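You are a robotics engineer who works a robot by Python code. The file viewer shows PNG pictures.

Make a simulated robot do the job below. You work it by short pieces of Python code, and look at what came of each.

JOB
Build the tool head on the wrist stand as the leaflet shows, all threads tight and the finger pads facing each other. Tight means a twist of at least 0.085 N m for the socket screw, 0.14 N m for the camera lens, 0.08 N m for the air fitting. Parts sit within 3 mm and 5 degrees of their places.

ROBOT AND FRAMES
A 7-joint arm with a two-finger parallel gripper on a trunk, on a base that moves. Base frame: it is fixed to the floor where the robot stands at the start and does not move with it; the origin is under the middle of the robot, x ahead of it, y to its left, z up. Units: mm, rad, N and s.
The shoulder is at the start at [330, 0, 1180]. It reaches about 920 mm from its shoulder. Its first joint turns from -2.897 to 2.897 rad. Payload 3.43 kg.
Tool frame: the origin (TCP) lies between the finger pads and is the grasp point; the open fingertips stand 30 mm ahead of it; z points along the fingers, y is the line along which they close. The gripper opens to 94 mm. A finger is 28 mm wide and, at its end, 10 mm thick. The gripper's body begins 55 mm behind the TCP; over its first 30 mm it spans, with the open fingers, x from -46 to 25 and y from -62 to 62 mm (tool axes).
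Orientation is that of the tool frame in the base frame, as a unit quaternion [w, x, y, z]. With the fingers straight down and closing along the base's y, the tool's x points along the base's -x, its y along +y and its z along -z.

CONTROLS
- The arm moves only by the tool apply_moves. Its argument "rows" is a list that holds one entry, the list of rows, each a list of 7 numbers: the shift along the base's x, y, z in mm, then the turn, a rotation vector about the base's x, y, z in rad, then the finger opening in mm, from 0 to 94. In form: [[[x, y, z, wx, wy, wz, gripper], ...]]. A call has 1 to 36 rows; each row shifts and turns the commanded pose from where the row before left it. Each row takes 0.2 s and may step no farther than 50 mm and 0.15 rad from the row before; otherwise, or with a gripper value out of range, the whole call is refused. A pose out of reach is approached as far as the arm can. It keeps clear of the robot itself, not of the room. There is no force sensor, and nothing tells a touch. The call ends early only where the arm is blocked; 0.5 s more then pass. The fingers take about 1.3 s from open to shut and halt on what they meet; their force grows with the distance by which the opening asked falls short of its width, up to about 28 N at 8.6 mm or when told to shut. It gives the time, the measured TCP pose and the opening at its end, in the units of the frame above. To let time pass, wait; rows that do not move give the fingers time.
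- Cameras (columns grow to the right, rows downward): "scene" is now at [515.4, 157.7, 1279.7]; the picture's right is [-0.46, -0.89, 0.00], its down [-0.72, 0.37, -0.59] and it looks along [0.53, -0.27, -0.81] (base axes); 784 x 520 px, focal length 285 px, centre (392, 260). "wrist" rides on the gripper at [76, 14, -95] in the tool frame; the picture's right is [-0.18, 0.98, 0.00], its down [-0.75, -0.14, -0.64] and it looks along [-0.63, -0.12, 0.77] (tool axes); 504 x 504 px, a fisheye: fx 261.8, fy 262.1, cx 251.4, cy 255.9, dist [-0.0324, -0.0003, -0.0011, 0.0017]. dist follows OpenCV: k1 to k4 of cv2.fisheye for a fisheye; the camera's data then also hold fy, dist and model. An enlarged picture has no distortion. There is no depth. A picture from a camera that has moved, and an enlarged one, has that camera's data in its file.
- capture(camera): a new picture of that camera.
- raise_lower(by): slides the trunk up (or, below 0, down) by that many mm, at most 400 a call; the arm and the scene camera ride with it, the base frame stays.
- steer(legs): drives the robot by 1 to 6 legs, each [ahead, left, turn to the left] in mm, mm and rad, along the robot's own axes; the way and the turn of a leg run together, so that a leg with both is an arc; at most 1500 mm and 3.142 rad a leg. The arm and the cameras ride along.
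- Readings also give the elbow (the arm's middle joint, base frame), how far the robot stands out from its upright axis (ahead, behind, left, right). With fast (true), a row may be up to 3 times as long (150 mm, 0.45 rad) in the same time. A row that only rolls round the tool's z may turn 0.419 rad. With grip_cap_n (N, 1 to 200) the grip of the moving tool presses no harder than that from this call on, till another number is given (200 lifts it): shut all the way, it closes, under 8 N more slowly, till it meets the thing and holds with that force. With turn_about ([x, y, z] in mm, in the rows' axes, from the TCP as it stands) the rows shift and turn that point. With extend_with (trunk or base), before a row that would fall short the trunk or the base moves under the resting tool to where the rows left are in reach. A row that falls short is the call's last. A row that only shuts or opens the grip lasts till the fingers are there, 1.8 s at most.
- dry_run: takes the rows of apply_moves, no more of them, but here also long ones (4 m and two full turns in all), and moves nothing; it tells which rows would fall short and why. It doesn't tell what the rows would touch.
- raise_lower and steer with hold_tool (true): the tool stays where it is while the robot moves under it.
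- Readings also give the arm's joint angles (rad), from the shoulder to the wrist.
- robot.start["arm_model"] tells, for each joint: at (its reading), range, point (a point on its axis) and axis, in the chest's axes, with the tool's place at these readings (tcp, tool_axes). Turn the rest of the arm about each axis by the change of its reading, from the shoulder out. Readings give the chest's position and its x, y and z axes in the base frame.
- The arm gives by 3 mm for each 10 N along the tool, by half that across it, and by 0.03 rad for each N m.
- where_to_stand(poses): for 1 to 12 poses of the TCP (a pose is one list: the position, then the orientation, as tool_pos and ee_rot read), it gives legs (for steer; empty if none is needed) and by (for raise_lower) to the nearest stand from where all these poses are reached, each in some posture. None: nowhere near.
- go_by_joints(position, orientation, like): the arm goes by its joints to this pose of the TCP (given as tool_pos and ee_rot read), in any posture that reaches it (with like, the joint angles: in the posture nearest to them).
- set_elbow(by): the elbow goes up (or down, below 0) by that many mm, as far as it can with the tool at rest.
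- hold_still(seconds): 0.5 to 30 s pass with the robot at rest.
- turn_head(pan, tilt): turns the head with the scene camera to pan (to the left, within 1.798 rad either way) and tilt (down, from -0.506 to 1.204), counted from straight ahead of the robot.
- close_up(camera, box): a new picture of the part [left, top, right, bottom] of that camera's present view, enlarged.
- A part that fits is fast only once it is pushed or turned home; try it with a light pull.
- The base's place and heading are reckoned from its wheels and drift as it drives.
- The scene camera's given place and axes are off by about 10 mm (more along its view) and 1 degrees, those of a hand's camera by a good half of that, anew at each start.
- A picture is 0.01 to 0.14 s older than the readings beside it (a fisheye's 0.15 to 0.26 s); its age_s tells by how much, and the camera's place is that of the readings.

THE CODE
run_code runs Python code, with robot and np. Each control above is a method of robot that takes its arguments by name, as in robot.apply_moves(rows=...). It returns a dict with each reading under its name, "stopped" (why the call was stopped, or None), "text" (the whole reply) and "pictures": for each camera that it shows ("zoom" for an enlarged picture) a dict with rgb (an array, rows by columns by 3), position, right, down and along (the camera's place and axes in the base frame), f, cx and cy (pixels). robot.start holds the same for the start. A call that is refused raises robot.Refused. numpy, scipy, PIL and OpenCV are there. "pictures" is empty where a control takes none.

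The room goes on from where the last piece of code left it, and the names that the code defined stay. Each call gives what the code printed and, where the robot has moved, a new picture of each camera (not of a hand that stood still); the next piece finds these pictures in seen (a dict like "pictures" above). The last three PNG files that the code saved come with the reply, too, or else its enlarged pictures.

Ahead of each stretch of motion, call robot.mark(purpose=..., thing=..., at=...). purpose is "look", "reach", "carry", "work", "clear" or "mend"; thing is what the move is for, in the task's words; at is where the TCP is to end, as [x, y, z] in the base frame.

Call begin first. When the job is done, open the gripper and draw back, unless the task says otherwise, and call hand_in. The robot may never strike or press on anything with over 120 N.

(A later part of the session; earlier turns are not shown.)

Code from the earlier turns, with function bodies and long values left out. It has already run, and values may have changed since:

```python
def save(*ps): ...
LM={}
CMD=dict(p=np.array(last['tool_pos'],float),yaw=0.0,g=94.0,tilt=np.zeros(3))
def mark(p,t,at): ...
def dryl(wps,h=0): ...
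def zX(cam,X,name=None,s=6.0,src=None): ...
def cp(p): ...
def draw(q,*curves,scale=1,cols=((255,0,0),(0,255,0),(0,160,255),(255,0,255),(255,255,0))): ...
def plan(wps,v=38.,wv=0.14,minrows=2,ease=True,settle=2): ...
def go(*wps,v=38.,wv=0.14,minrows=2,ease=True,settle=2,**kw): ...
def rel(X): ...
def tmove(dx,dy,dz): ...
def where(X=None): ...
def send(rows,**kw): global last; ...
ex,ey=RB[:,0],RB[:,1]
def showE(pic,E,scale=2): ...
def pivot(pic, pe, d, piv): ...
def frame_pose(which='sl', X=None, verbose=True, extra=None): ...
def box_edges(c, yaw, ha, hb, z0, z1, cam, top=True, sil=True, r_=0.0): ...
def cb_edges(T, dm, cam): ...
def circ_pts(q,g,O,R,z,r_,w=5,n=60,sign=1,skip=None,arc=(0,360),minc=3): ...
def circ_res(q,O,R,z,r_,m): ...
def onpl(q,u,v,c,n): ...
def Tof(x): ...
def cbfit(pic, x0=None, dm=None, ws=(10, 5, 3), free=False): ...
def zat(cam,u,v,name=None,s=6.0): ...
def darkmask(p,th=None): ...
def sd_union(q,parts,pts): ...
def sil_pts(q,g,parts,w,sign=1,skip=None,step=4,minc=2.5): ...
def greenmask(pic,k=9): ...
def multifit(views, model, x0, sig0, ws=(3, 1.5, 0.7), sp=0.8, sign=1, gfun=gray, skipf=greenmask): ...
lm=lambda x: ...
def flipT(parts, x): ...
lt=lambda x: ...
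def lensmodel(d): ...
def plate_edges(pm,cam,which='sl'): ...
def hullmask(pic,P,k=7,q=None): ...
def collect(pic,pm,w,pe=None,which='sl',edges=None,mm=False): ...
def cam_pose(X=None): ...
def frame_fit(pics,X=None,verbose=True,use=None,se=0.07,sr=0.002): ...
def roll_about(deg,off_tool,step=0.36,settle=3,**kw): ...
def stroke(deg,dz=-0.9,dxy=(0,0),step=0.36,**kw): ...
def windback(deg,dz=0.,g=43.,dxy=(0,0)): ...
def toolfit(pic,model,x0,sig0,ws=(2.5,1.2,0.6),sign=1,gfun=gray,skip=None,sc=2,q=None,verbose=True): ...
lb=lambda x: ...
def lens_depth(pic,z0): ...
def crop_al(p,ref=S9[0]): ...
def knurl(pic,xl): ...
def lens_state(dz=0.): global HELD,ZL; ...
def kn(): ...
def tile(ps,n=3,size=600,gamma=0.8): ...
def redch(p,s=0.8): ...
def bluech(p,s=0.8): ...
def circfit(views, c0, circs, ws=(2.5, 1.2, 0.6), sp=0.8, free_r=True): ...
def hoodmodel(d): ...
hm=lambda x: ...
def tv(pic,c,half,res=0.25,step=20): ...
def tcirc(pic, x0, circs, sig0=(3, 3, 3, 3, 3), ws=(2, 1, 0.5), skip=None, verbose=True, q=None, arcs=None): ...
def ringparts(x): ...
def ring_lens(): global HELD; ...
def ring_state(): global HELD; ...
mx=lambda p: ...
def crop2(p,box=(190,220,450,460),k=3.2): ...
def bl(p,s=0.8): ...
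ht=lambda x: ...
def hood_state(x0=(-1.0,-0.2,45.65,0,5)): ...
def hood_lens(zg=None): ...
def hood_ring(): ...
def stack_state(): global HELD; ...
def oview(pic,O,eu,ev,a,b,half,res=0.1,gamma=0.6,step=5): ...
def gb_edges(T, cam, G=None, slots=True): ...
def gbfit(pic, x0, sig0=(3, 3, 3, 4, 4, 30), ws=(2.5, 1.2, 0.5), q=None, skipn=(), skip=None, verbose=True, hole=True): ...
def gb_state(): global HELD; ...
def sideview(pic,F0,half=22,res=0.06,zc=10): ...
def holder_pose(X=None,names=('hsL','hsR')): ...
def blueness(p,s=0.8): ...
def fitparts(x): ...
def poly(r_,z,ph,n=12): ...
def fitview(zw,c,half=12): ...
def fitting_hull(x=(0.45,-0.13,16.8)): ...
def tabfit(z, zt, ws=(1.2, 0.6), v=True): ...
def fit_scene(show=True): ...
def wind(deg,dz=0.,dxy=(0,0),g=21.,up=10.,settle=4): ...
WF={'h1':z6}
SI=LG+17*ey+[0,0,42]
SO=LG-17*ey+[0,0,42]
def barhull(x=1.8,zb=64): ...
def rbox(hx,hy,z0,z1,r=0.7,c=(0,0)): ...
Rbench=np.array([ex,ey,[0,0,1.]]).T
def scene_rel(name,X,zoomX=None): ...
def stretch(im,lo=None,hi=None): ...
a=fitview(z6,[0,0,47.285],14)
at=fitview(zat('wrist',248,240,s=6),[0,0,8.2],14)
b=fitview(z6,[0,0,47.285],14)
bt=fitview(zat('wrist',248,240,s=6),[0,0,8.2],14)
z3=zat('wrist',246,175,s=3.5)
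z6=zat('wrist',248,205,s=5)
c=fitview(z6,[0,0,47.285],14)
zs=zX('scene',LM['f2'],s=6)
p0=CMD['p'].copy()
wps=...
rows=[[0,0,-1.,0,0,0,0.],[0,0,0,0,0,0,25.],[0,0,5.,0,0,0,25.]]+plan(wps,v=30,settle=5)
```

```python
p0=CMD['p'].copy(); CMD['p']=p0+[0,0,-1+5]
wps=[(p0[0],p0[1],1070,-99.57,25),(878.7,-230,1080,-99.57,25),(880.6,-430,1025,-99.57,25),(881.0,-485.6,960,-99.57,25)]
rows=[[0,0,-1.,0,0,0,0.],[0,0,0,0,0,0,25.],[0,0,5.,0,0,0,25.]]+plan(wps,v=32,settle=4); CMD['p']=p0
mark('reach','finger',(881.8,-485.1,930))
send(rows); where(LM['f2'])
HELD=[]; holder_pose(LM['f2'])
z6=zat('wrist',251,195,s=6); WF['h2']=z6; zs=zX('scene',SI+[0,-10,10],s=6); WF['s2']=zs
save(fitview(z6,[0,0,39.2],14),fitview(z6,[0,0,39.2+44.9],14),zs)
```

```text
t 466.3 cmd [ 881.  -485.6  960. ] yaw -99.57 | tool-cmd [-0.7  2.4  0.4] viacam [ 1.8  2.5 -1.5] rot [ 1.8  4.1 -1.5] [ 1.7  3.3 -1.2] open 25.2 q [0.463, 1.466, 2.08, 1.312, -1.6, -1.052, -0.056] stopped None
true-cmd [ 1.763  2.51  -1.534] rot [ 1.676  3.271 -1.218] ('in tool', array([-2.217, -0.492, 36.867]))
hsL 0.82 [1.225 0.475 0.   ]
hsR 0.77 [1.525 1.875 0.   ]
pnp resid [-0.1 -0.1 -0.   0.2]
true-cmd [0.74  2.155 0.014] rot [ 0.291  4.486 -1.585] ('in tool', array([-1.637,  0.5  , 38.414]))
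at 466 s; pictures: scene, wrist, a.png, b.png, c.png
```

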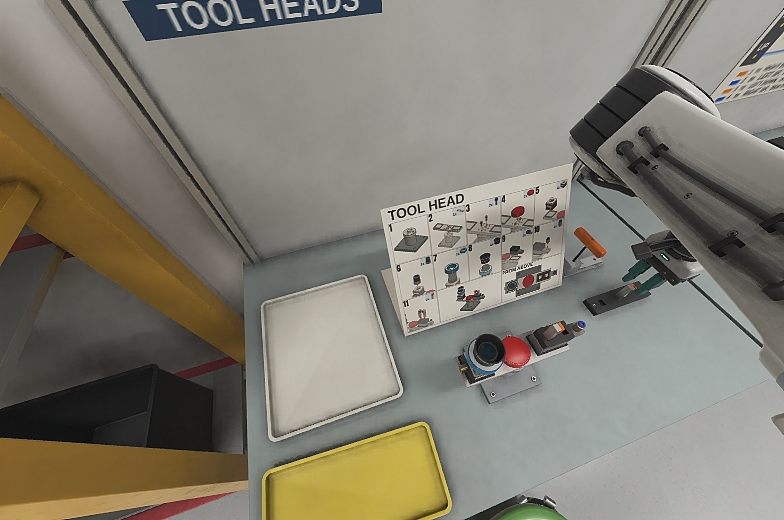

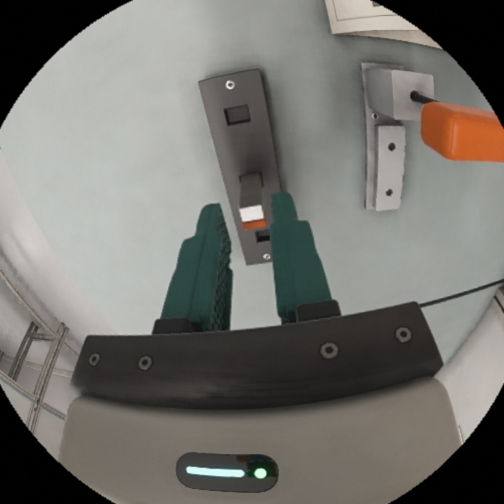

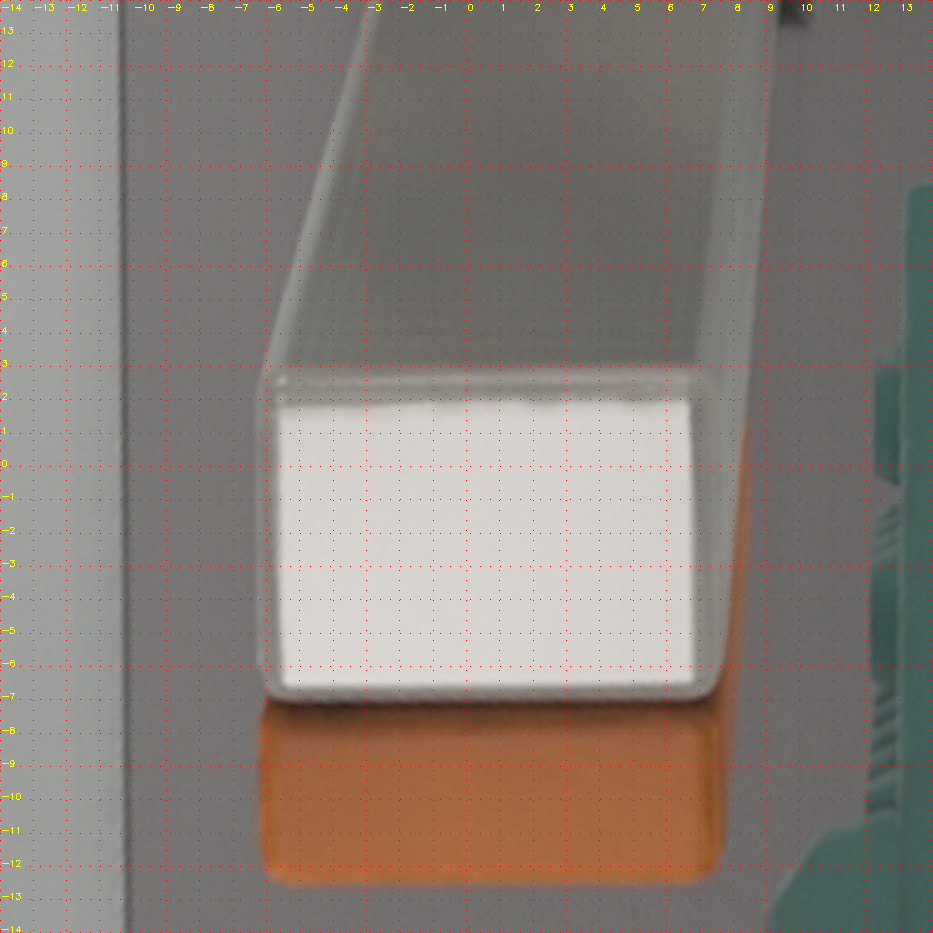

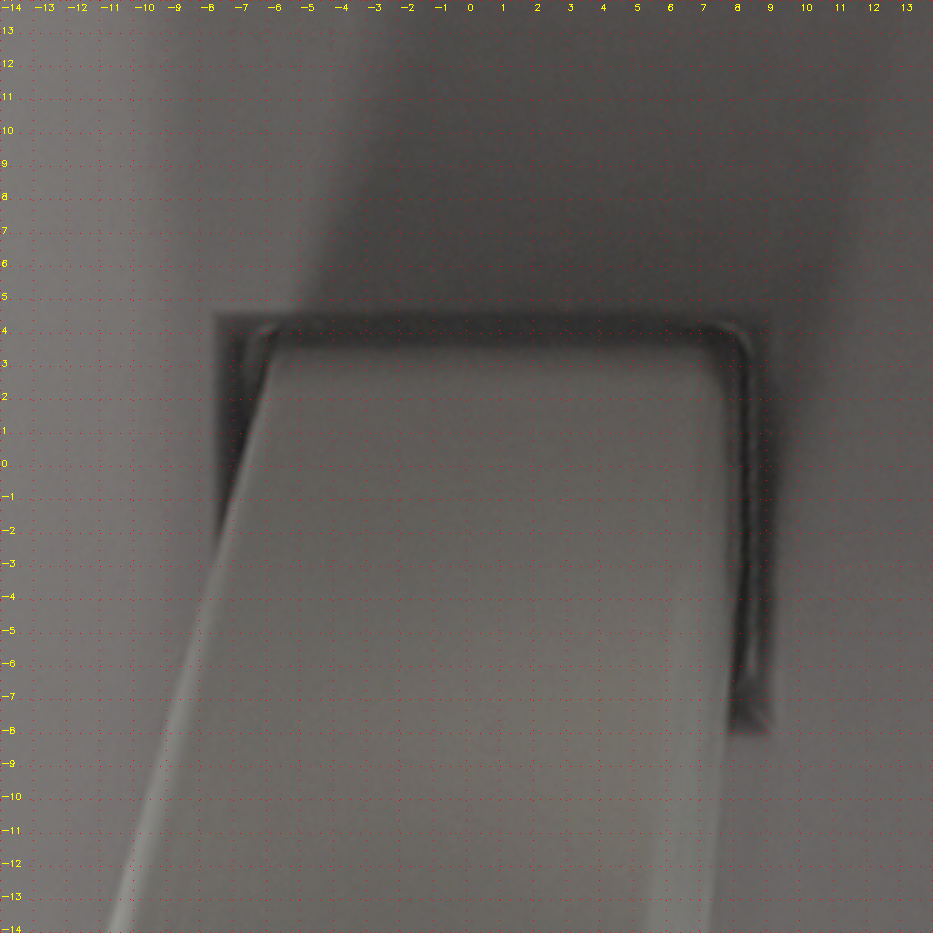

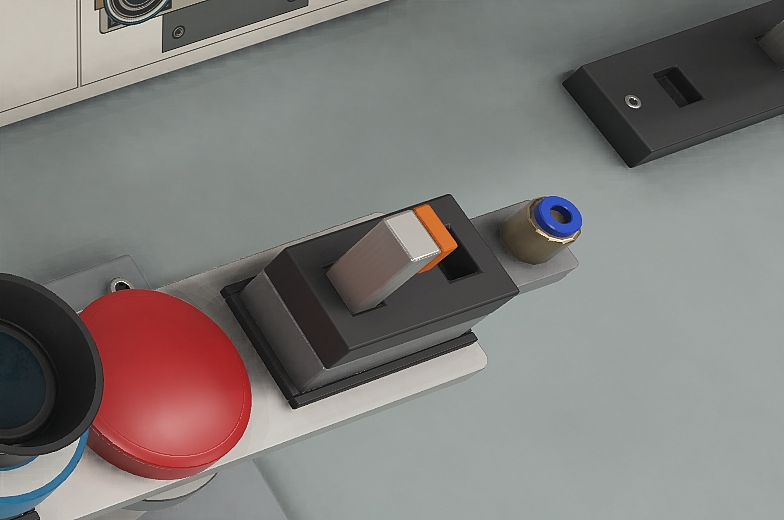

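```python
t=tmove(-1.0,0.6,31.0)
go((*t,-99.57,22),v=12,settle=4); where(LM['f2']); holder_pose(LM['f2'],('hsL',))
z6=zat('wrist',248,222,s=4); WF['g2']=z6
save(fitview(z6,[0,0,8.2],14),fitview(z6,[0,0,8.2+44.9],14))
```

```text
t 468.2 cmd [ 881.43 -486.69  929.  ] yaw -99.57 | tool-cmd [-0.9  0.4  0.3] viacam [-0.2  0.8 -0.2] rot [ 0.5  5.6 -1.5] [-0.7  3.3  0.4] open 22.4 q [0.483, 1.4, 2.087, 1.237, -1.573, -1.03, -0.026] stopped None
true-cmd [-0.15   0.831 -0.163] rot [-0.658  3.328  0.392] ('in tool', array([0.807, 0.408, 7.236]))
hsL 0.8 [-1.275  0.375  0.   ]
pnp resid [ 0.1 -0. ]
true-cmd [ 1.052  0.476 -0.277] rot [-0.948  2.406  0.417] ('in tool', array([ 0.959, -0.844,  7.124]))
at 468 s; pictures: scene, wrist, a.png, b.png
```

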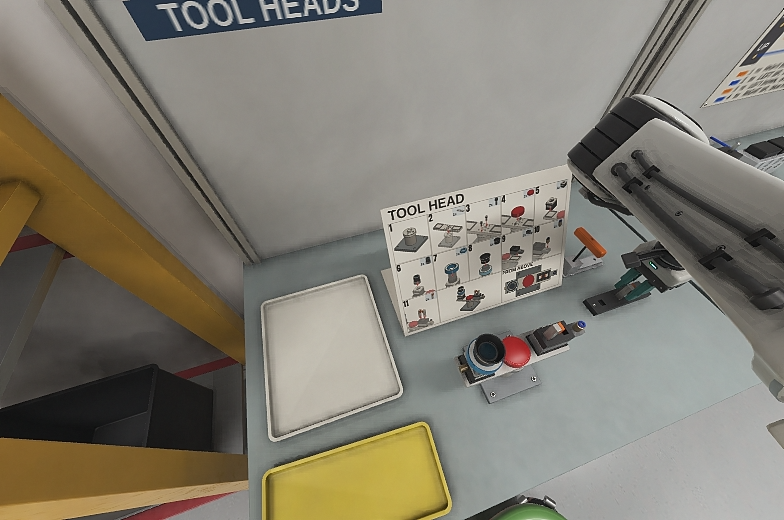

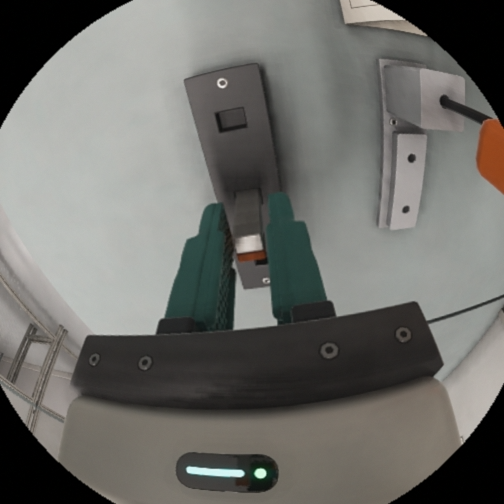

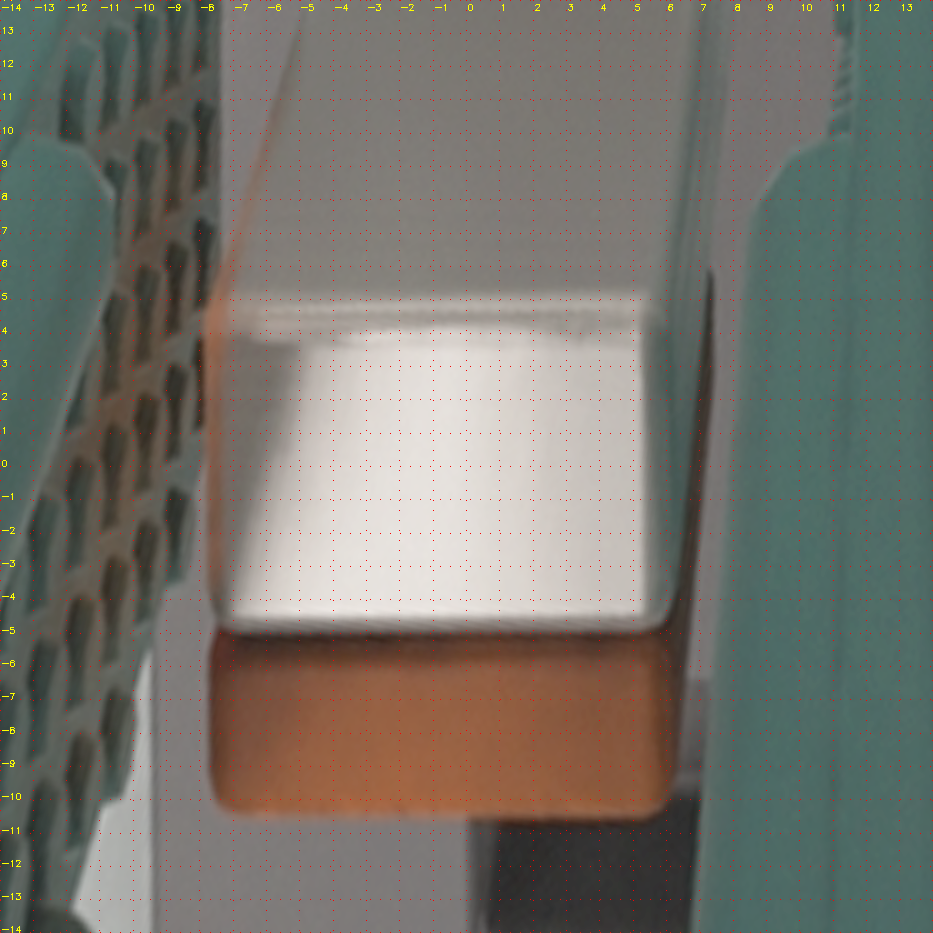

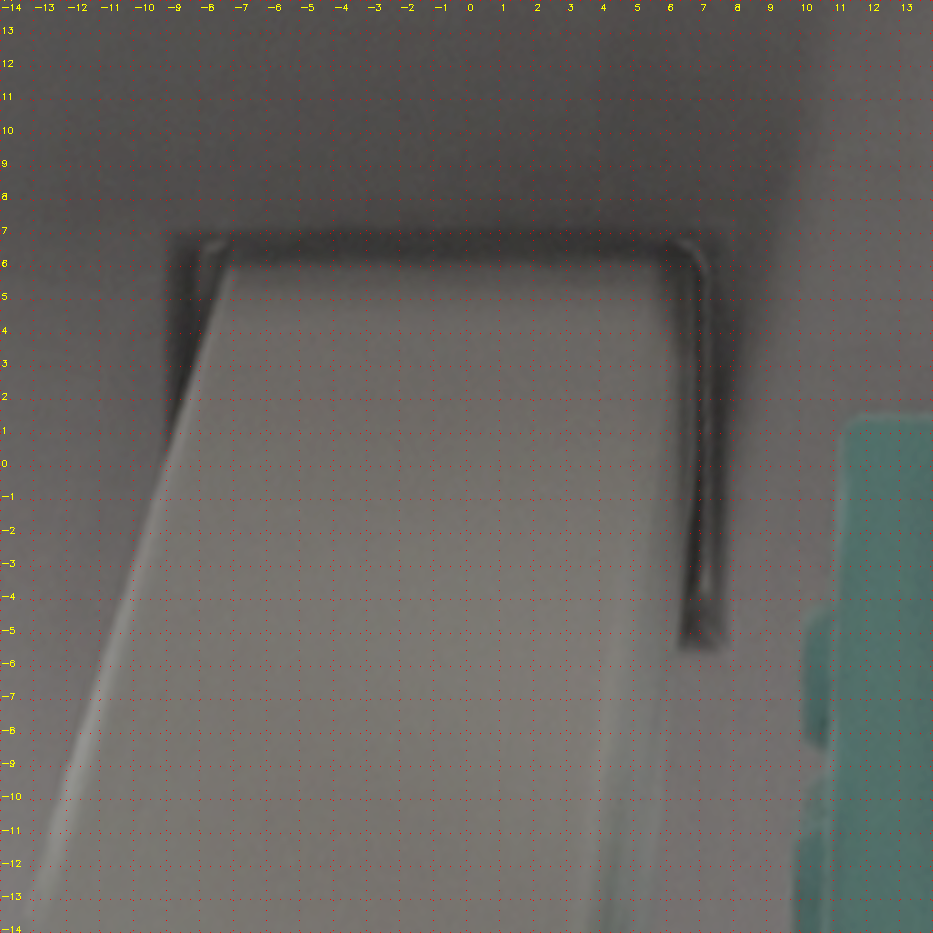

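```python
t=tmove(0,-0.55,0); d=t-CMD['p']
send([[float(d[0]),float(d[1]),0,0,0,0,22.],[0,0,0,0,0,0,0.],[0,0,0,0,0,0,0.]]); where(LM['f2'])
z6=zat('wrist',248,222,s=4); WF['c2']=z6
p0=CMD['p'].copy(); CMD['p']=p0+[0,0,7]
wps=[(p0[0],p0[1],962,-99.57,0),(880,-440,1040,-135,0),(876,-310,1085,-225,0),(872.9,-220.8,1066,-279.57,0)]
rows=[[0,0,2.,0,0,0,0.],[0,0,5.,0,0,0,0.]]+plan(wps,v=32,settle=5); CMD['p']=p0
print(len(rows),dryl([w[:4] for w in wps]+[(872.9,-220.8,1025,-279.57)]))
print(robot.dry_run(rows=[rows[:36]])['text'])
print(np.round(np.cumsum(np.array(rows)[:,[0,1,2,5]],0)+[*p0,CMD['yaw']],2)[:32])
save(fitview(z6,[0,0,8.2],14),fitview(z6,[0,0,8.2+44.9],14))
```

```text
t 469.3 cmd [ 880.88 -486.59  929.  ] yaw -99.57 | tool-cmd [-0.4 -0.4 -0.9] viacam [ 0.1  1.2 -1.1] rot [ 0.5  5.6 -1.5] [-0.2  6.1 -1.3] open 13.0 q [0.483, 1.398, 2.087, 1.239, -1.573, -1.03, -0.028] stopped None
true-cmd [ 0.11   1.227 -1.12 ] rot [-0.222  6.063 -1.3  ] ('in tool', array([0.374, 0.781, 6.276]))
33 (5, 'every row is in reach')
every row is in reach
[[ 880.88 -486.59  931.     -1.74]
 [ 880.88 -486.59  936.     -1.74]
 [ 880.88 -486.59  946.92   -1.74]
 [ 880.87 -486.06  970.31   -1.75]
 [ 880.72 -477.38  997.26   -1.86]
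 [ 880.54 -467.19 1013.46   -2.  ]
 [ 880.35 -456.93 1025.53   -2.14]
 [ 880.14 -446.55 1035.15   -2.27]
 [ 879.91 -435.92 1042.64   -2.41]
 [ 879.64 -425.15 1049.29   -2.54]
 [ 879.35 -414.3  1055.49   -2.68]
 [ 879.04 -403.35 1061.2    -2.82]
 [ 878.71 -392.3  1066.39   -2.95]
 [ 878.36 -381.13 1071.02   -3.09]
 [ 877.99 -369.86 1075.05   -3.23]
 [ 877.61 -358.46 1078.45   -3.36]
 [ 877.23 -346.93 1081.18   -3.5 ]
 [ 876.84 -335.27 1083.21   -3.64]
 [ 876.44 -323.46 1084.49   -3.77]
 [ 876.05 -311.5  1084.99   -3.91]
 [ 875.65 -299.34 1084.68   -4.05]
 [ 875.23 -286.95 1083.55   -4.18]
 [ 874.8  -274.34 1081.62   -4.32]
 [ 874.35 -261.54 1078.92   -4.46]
 [ 873.89 -248.55 1075.49   -4.59]
 [ 873.42 -235.41 1071.35   -4.73]
 [ 873.07 -225.46 1067.79   -4.83]
 [ 872.9  -220.8  1066.     -4.88]
 [ 872.9  -220.8  1066.     -4.88]
 [ 872.9  -220.8  1066.     -4.88]
 [ 872.9  -220.8  1066.     -4.88]
 [ 872.9  -220.8  1066.     -4.88]]
at 469 s; pictures: scene, wrist, a.png, b.png
```

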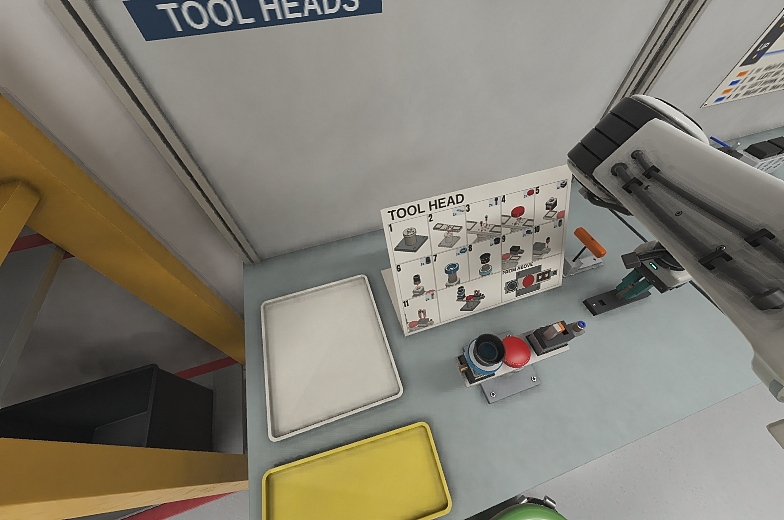

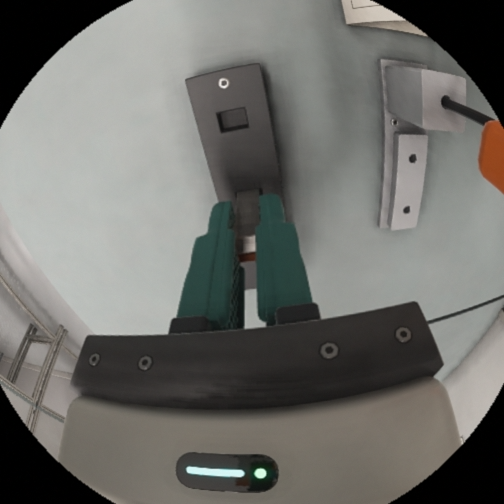

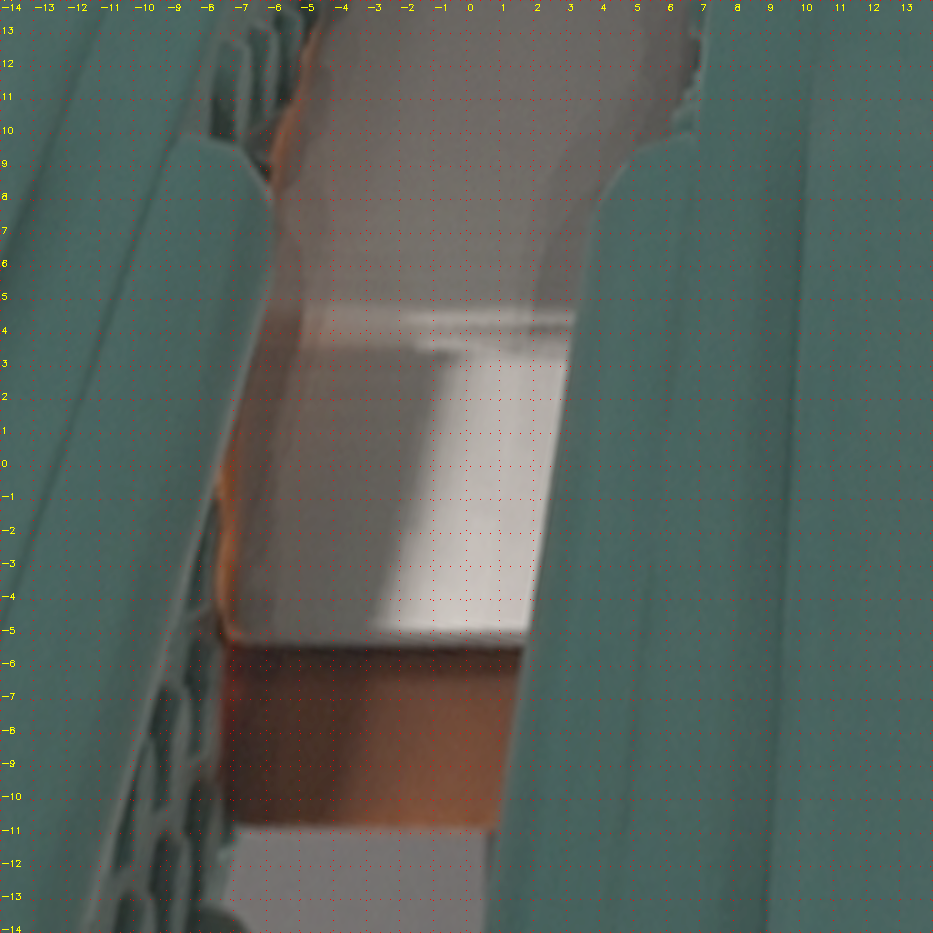

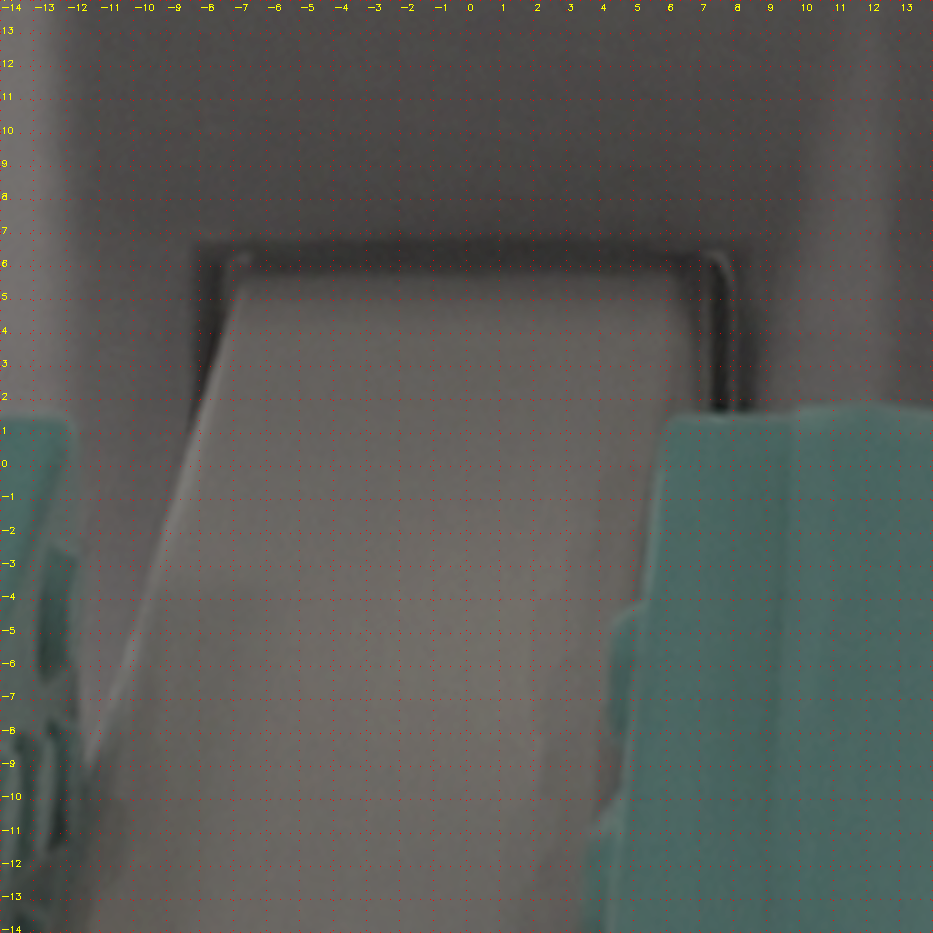

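```python
mark('carry','finger',(873.5,-220.3,1035))
send(rows); where(SO)
z6=zat('wrist',248,185,s=6); zs=zX('scene',SO+[0,0,15],s=6); WF['i2']=z6; WF['i2s']=zs
zt=rel(SO)[2]
save(fitview(z6,[0,0,zt],14),fitview(z6,[0,0,60],14),zs)
```

```text
t 476.0 cmd [ 872.9 -220.8 1066. ] yaw -279.57 | tool-cmd [-0.3  2.8 -0.3] viacam [1.4 2.8 0.5] rot [-4.1  1.8  5.7] [ 0.2 -0.5  1.4] open 13.0 q [-0.173, 1.819, 2.11, 2.244, -1.429, -0.997, 2.833] stopped None
true-cmd [1.386 2.836 0.527] rot [ 0.176 -0.548  1.428] ('in tool', array([ 2.968,  0.467, 77.326]))
at 476 s; pictures: scene, wrist, a.png, b.png, c.png
```

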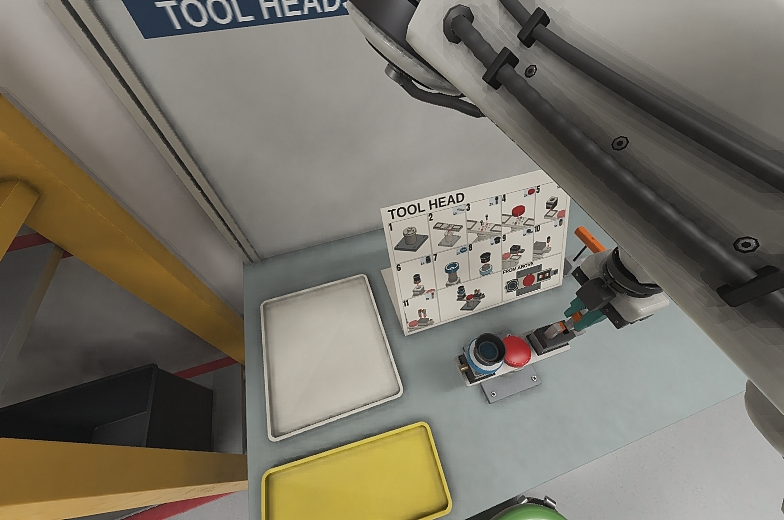

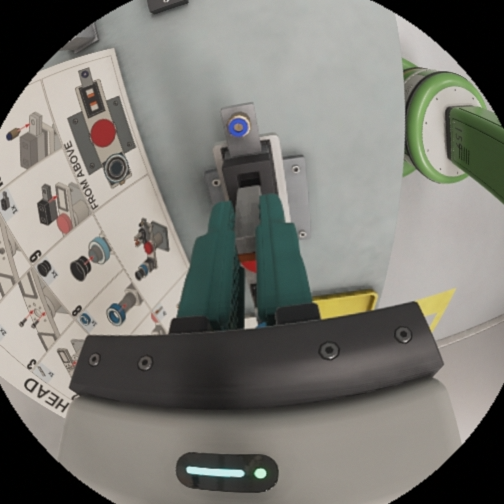

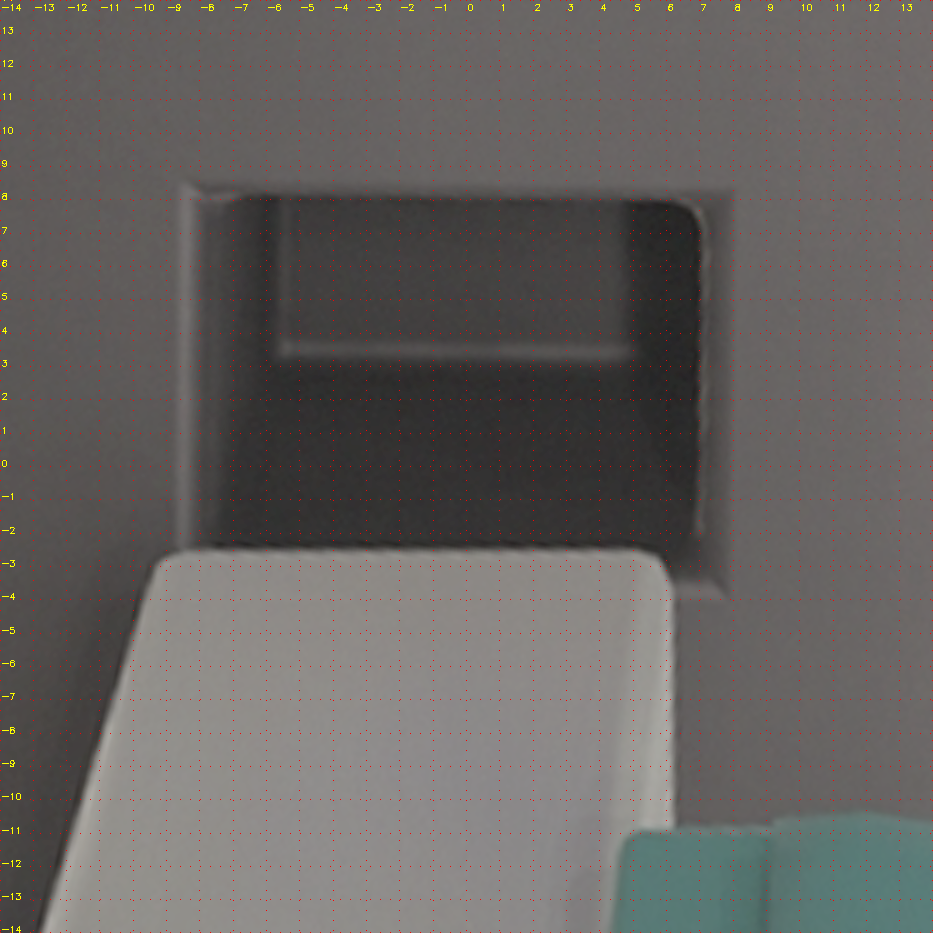

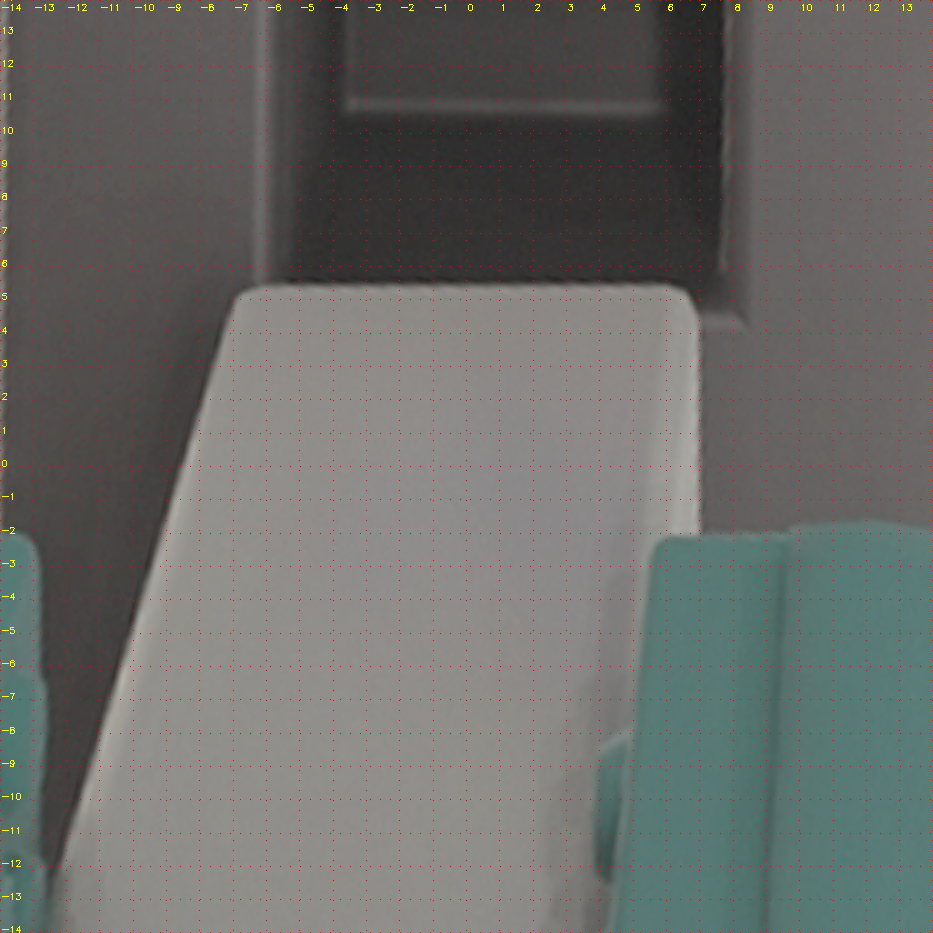

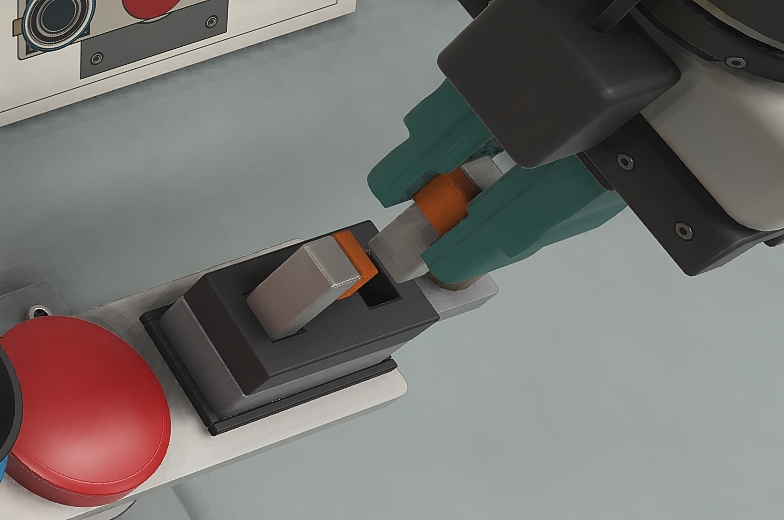

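```python
a=oview(zs,SO,ex,ey,0,0,14,0.035,0.6,2); b=oview(zs,SO+[0,0,17.3],ex,ey,0,0,14,0.035,0.6,2)
z3=zat('wrist',246,165,s=3.5); HELD=[barhull(0.6,60.5)]
ims=frame_fit([(z3,'l',None)],X=SO)
print(Rbench.T@(cp(zs)['position']-SO))
save(np.hstack([a,b]),ims[0])
```

```text
[('l', 1, 20, 0.11), ('l', 4, 3, -0.0), ('l', 5, 23, -0.04), ('l', 7, 6, 0.02)]
true-cmd [0.122 2.365 0.204] rot [-0.117  0.268  1.892] ('in tool', array([ 2.263, -0.759, 77.004]))
[-95.738 354.388 503.925]
at 476 s; pictures: a.png, b.png
```

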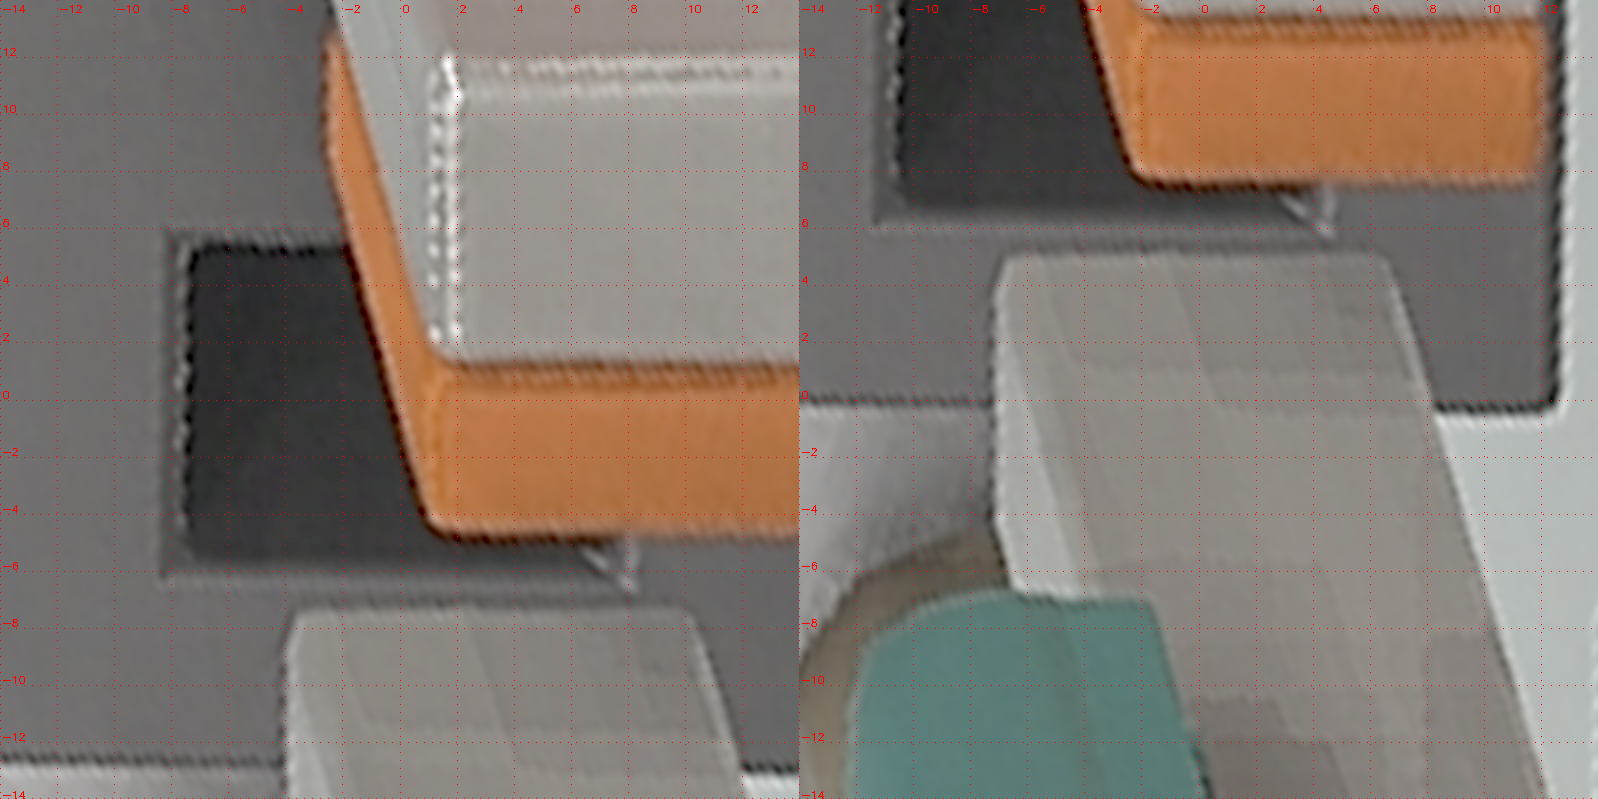

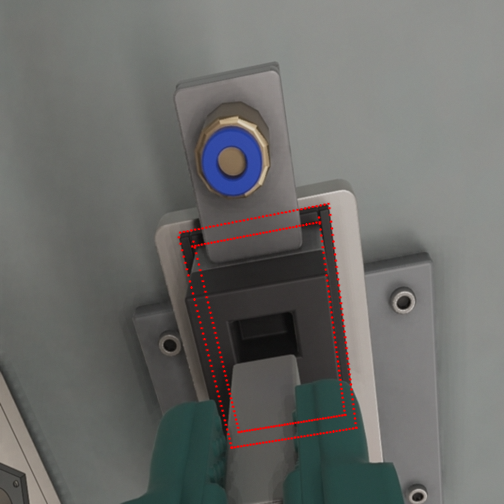

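```python
ZH=rel(SO)[2]
t=tmove(0.1,0.0,15.3)
go((*t,-279.57,0),v=6,settle=5); where(SO)
z3=zat('wrist',246,165,s=3.5); ims=frame_fit([(z3,'l',None)],X=SO)
z6=zat('wrist',248,190,s=6); zs=zX('scene',SO+[0,0,5],s=6)
save(fitview(z6,[0,0,rel(SO)[2]+0.3],14),oview(zs,SO,ex,ey,0,0,14,0.035,0.6,2))
```

```text
t 478.1 cmd [ 872.88 -220.9  1050.7 ] yaw -279.57 | tool-cmd [-1.7  0.9  0.3] viacam [-1.3  0.5 -1.4] rot [-4.1  1.8  5.7] [-0.7  2.2  3.6] open 13.0 q [-0.155, 1.78, 2.136, 2.227, -1.386, -0.995, 2.812] stopped None
true-cmd [-1.31   0.508 -1.407] rot [-0.695  2.156  3.567] ('in tool', array([ 0.049, -1.969, 60.089]))
[('l', 1, 14, 0.2), ('l', 3, 3, -0.34), ('l', 4, 4, -0.03), ('l', 5, 17, -0.02), ('l', 7, 6, 0.04)]
true-cmd [-0.857  1.1   -1.224] rot [-0.363  1.98   3.76 ] ('in tool', array([ 0.728, -1.612, 60.274]))
at 478 s; pictures: scene, wrist, a.png, b.png
```

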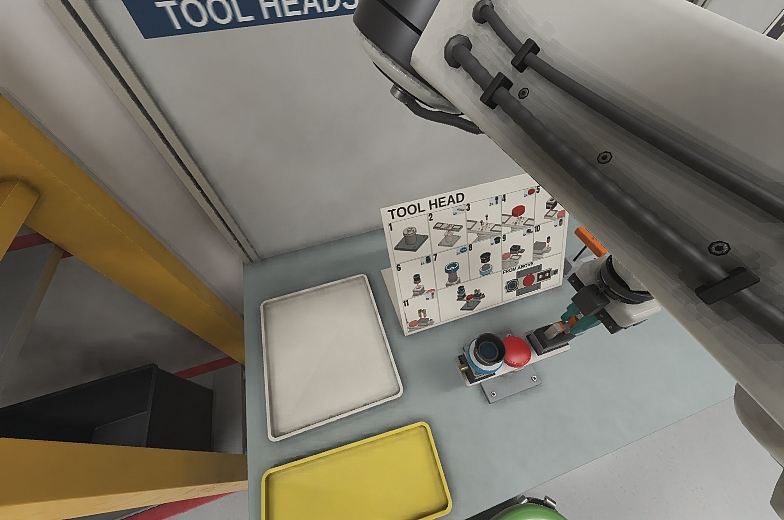

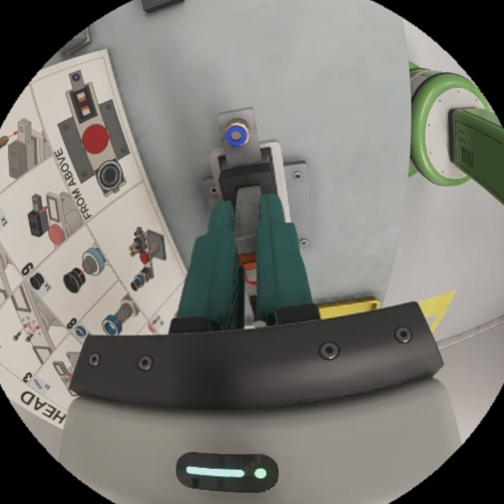

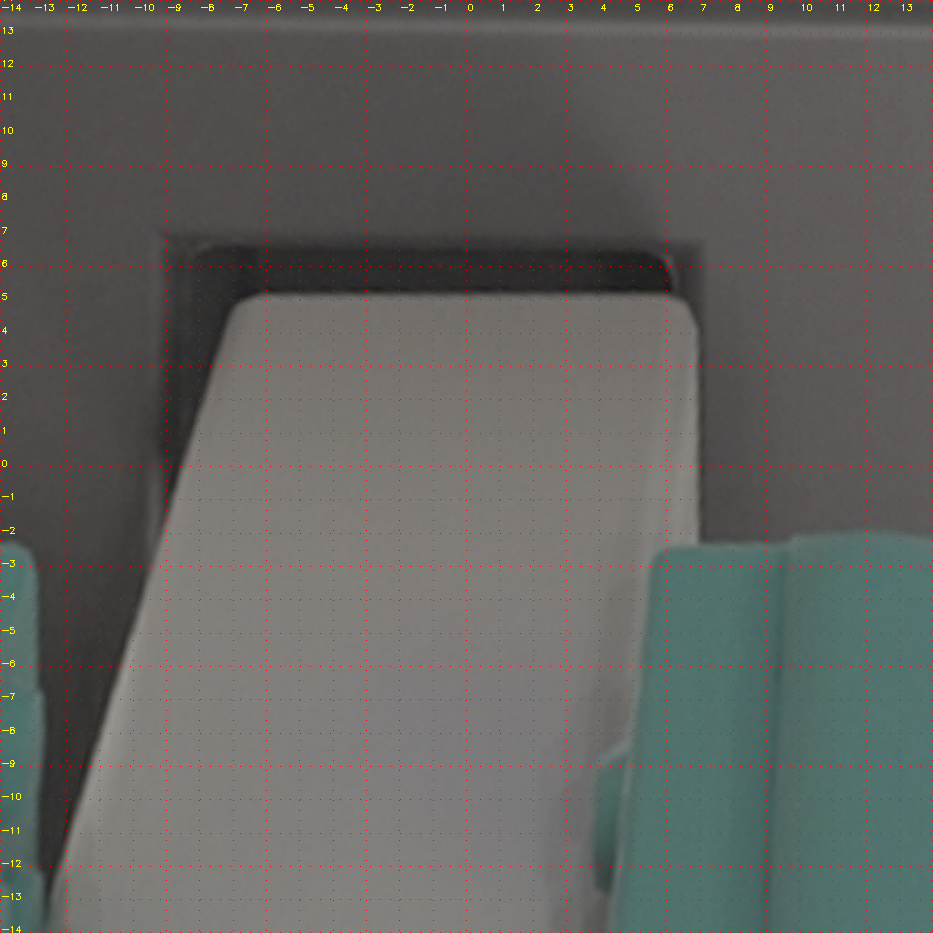

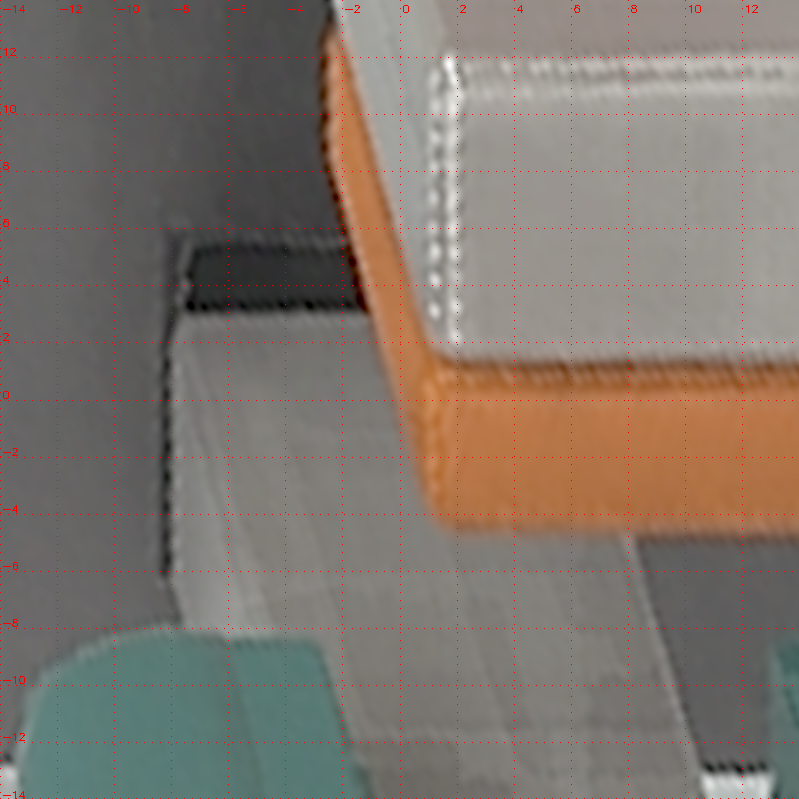

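```python
t=tmove(-0.25,-0.7,0.2)
go((*t,-279.57,0),v=2,settle=4); where(SO)
z3=zat('wrist',246,165,s=3.5); ims=frame_fit([(z3,'l',None)],X=SO)
z6=zat('wrist',248,190,s=6); zs=zX('scene',SO+[0,0,5],s=6); WF['j2']=(z3,z6,zs)
save(fitview(z6,[0,0,60.6],14),oview(zs,SO,ex,ey,0,0,14,0.035,0.6,2))
```

```text
t 479.4 cmd [ 873.62 -220.77 1050.5 ] yaw -279.57 | tool-cmd [-2.4  0.8  0.5] viacam [-2.   0.3 -1.2] rot [-4.1  1.8  5.7] [-0.7  2.2  3.6] open 13.0 q [-0.155, 1.78, 2.136, 2.227, -1.386, -0.995, 2.812] stopped None
true-cmd [-2.047  0.279 -1.208] rot [-0.695  2.194  3.597] ('in tool', array([-0.05 , -1.961, 60.088]))
[('l', 1, 14, 0.19), ('l', 3, 3, -0.4), ('l', 4, 4, -0.02), ('l', 5, 17, -0.03), ('l', 7, 6, 0.03)]
true-cmd [-1.605  0.945 -0.993] rot [-0.32   2.024  3.783] ('in tool', array([ 0.703, -1.627, 60.304]))
at 479 s; pictures: scene, wrist, a.png, b.png
```

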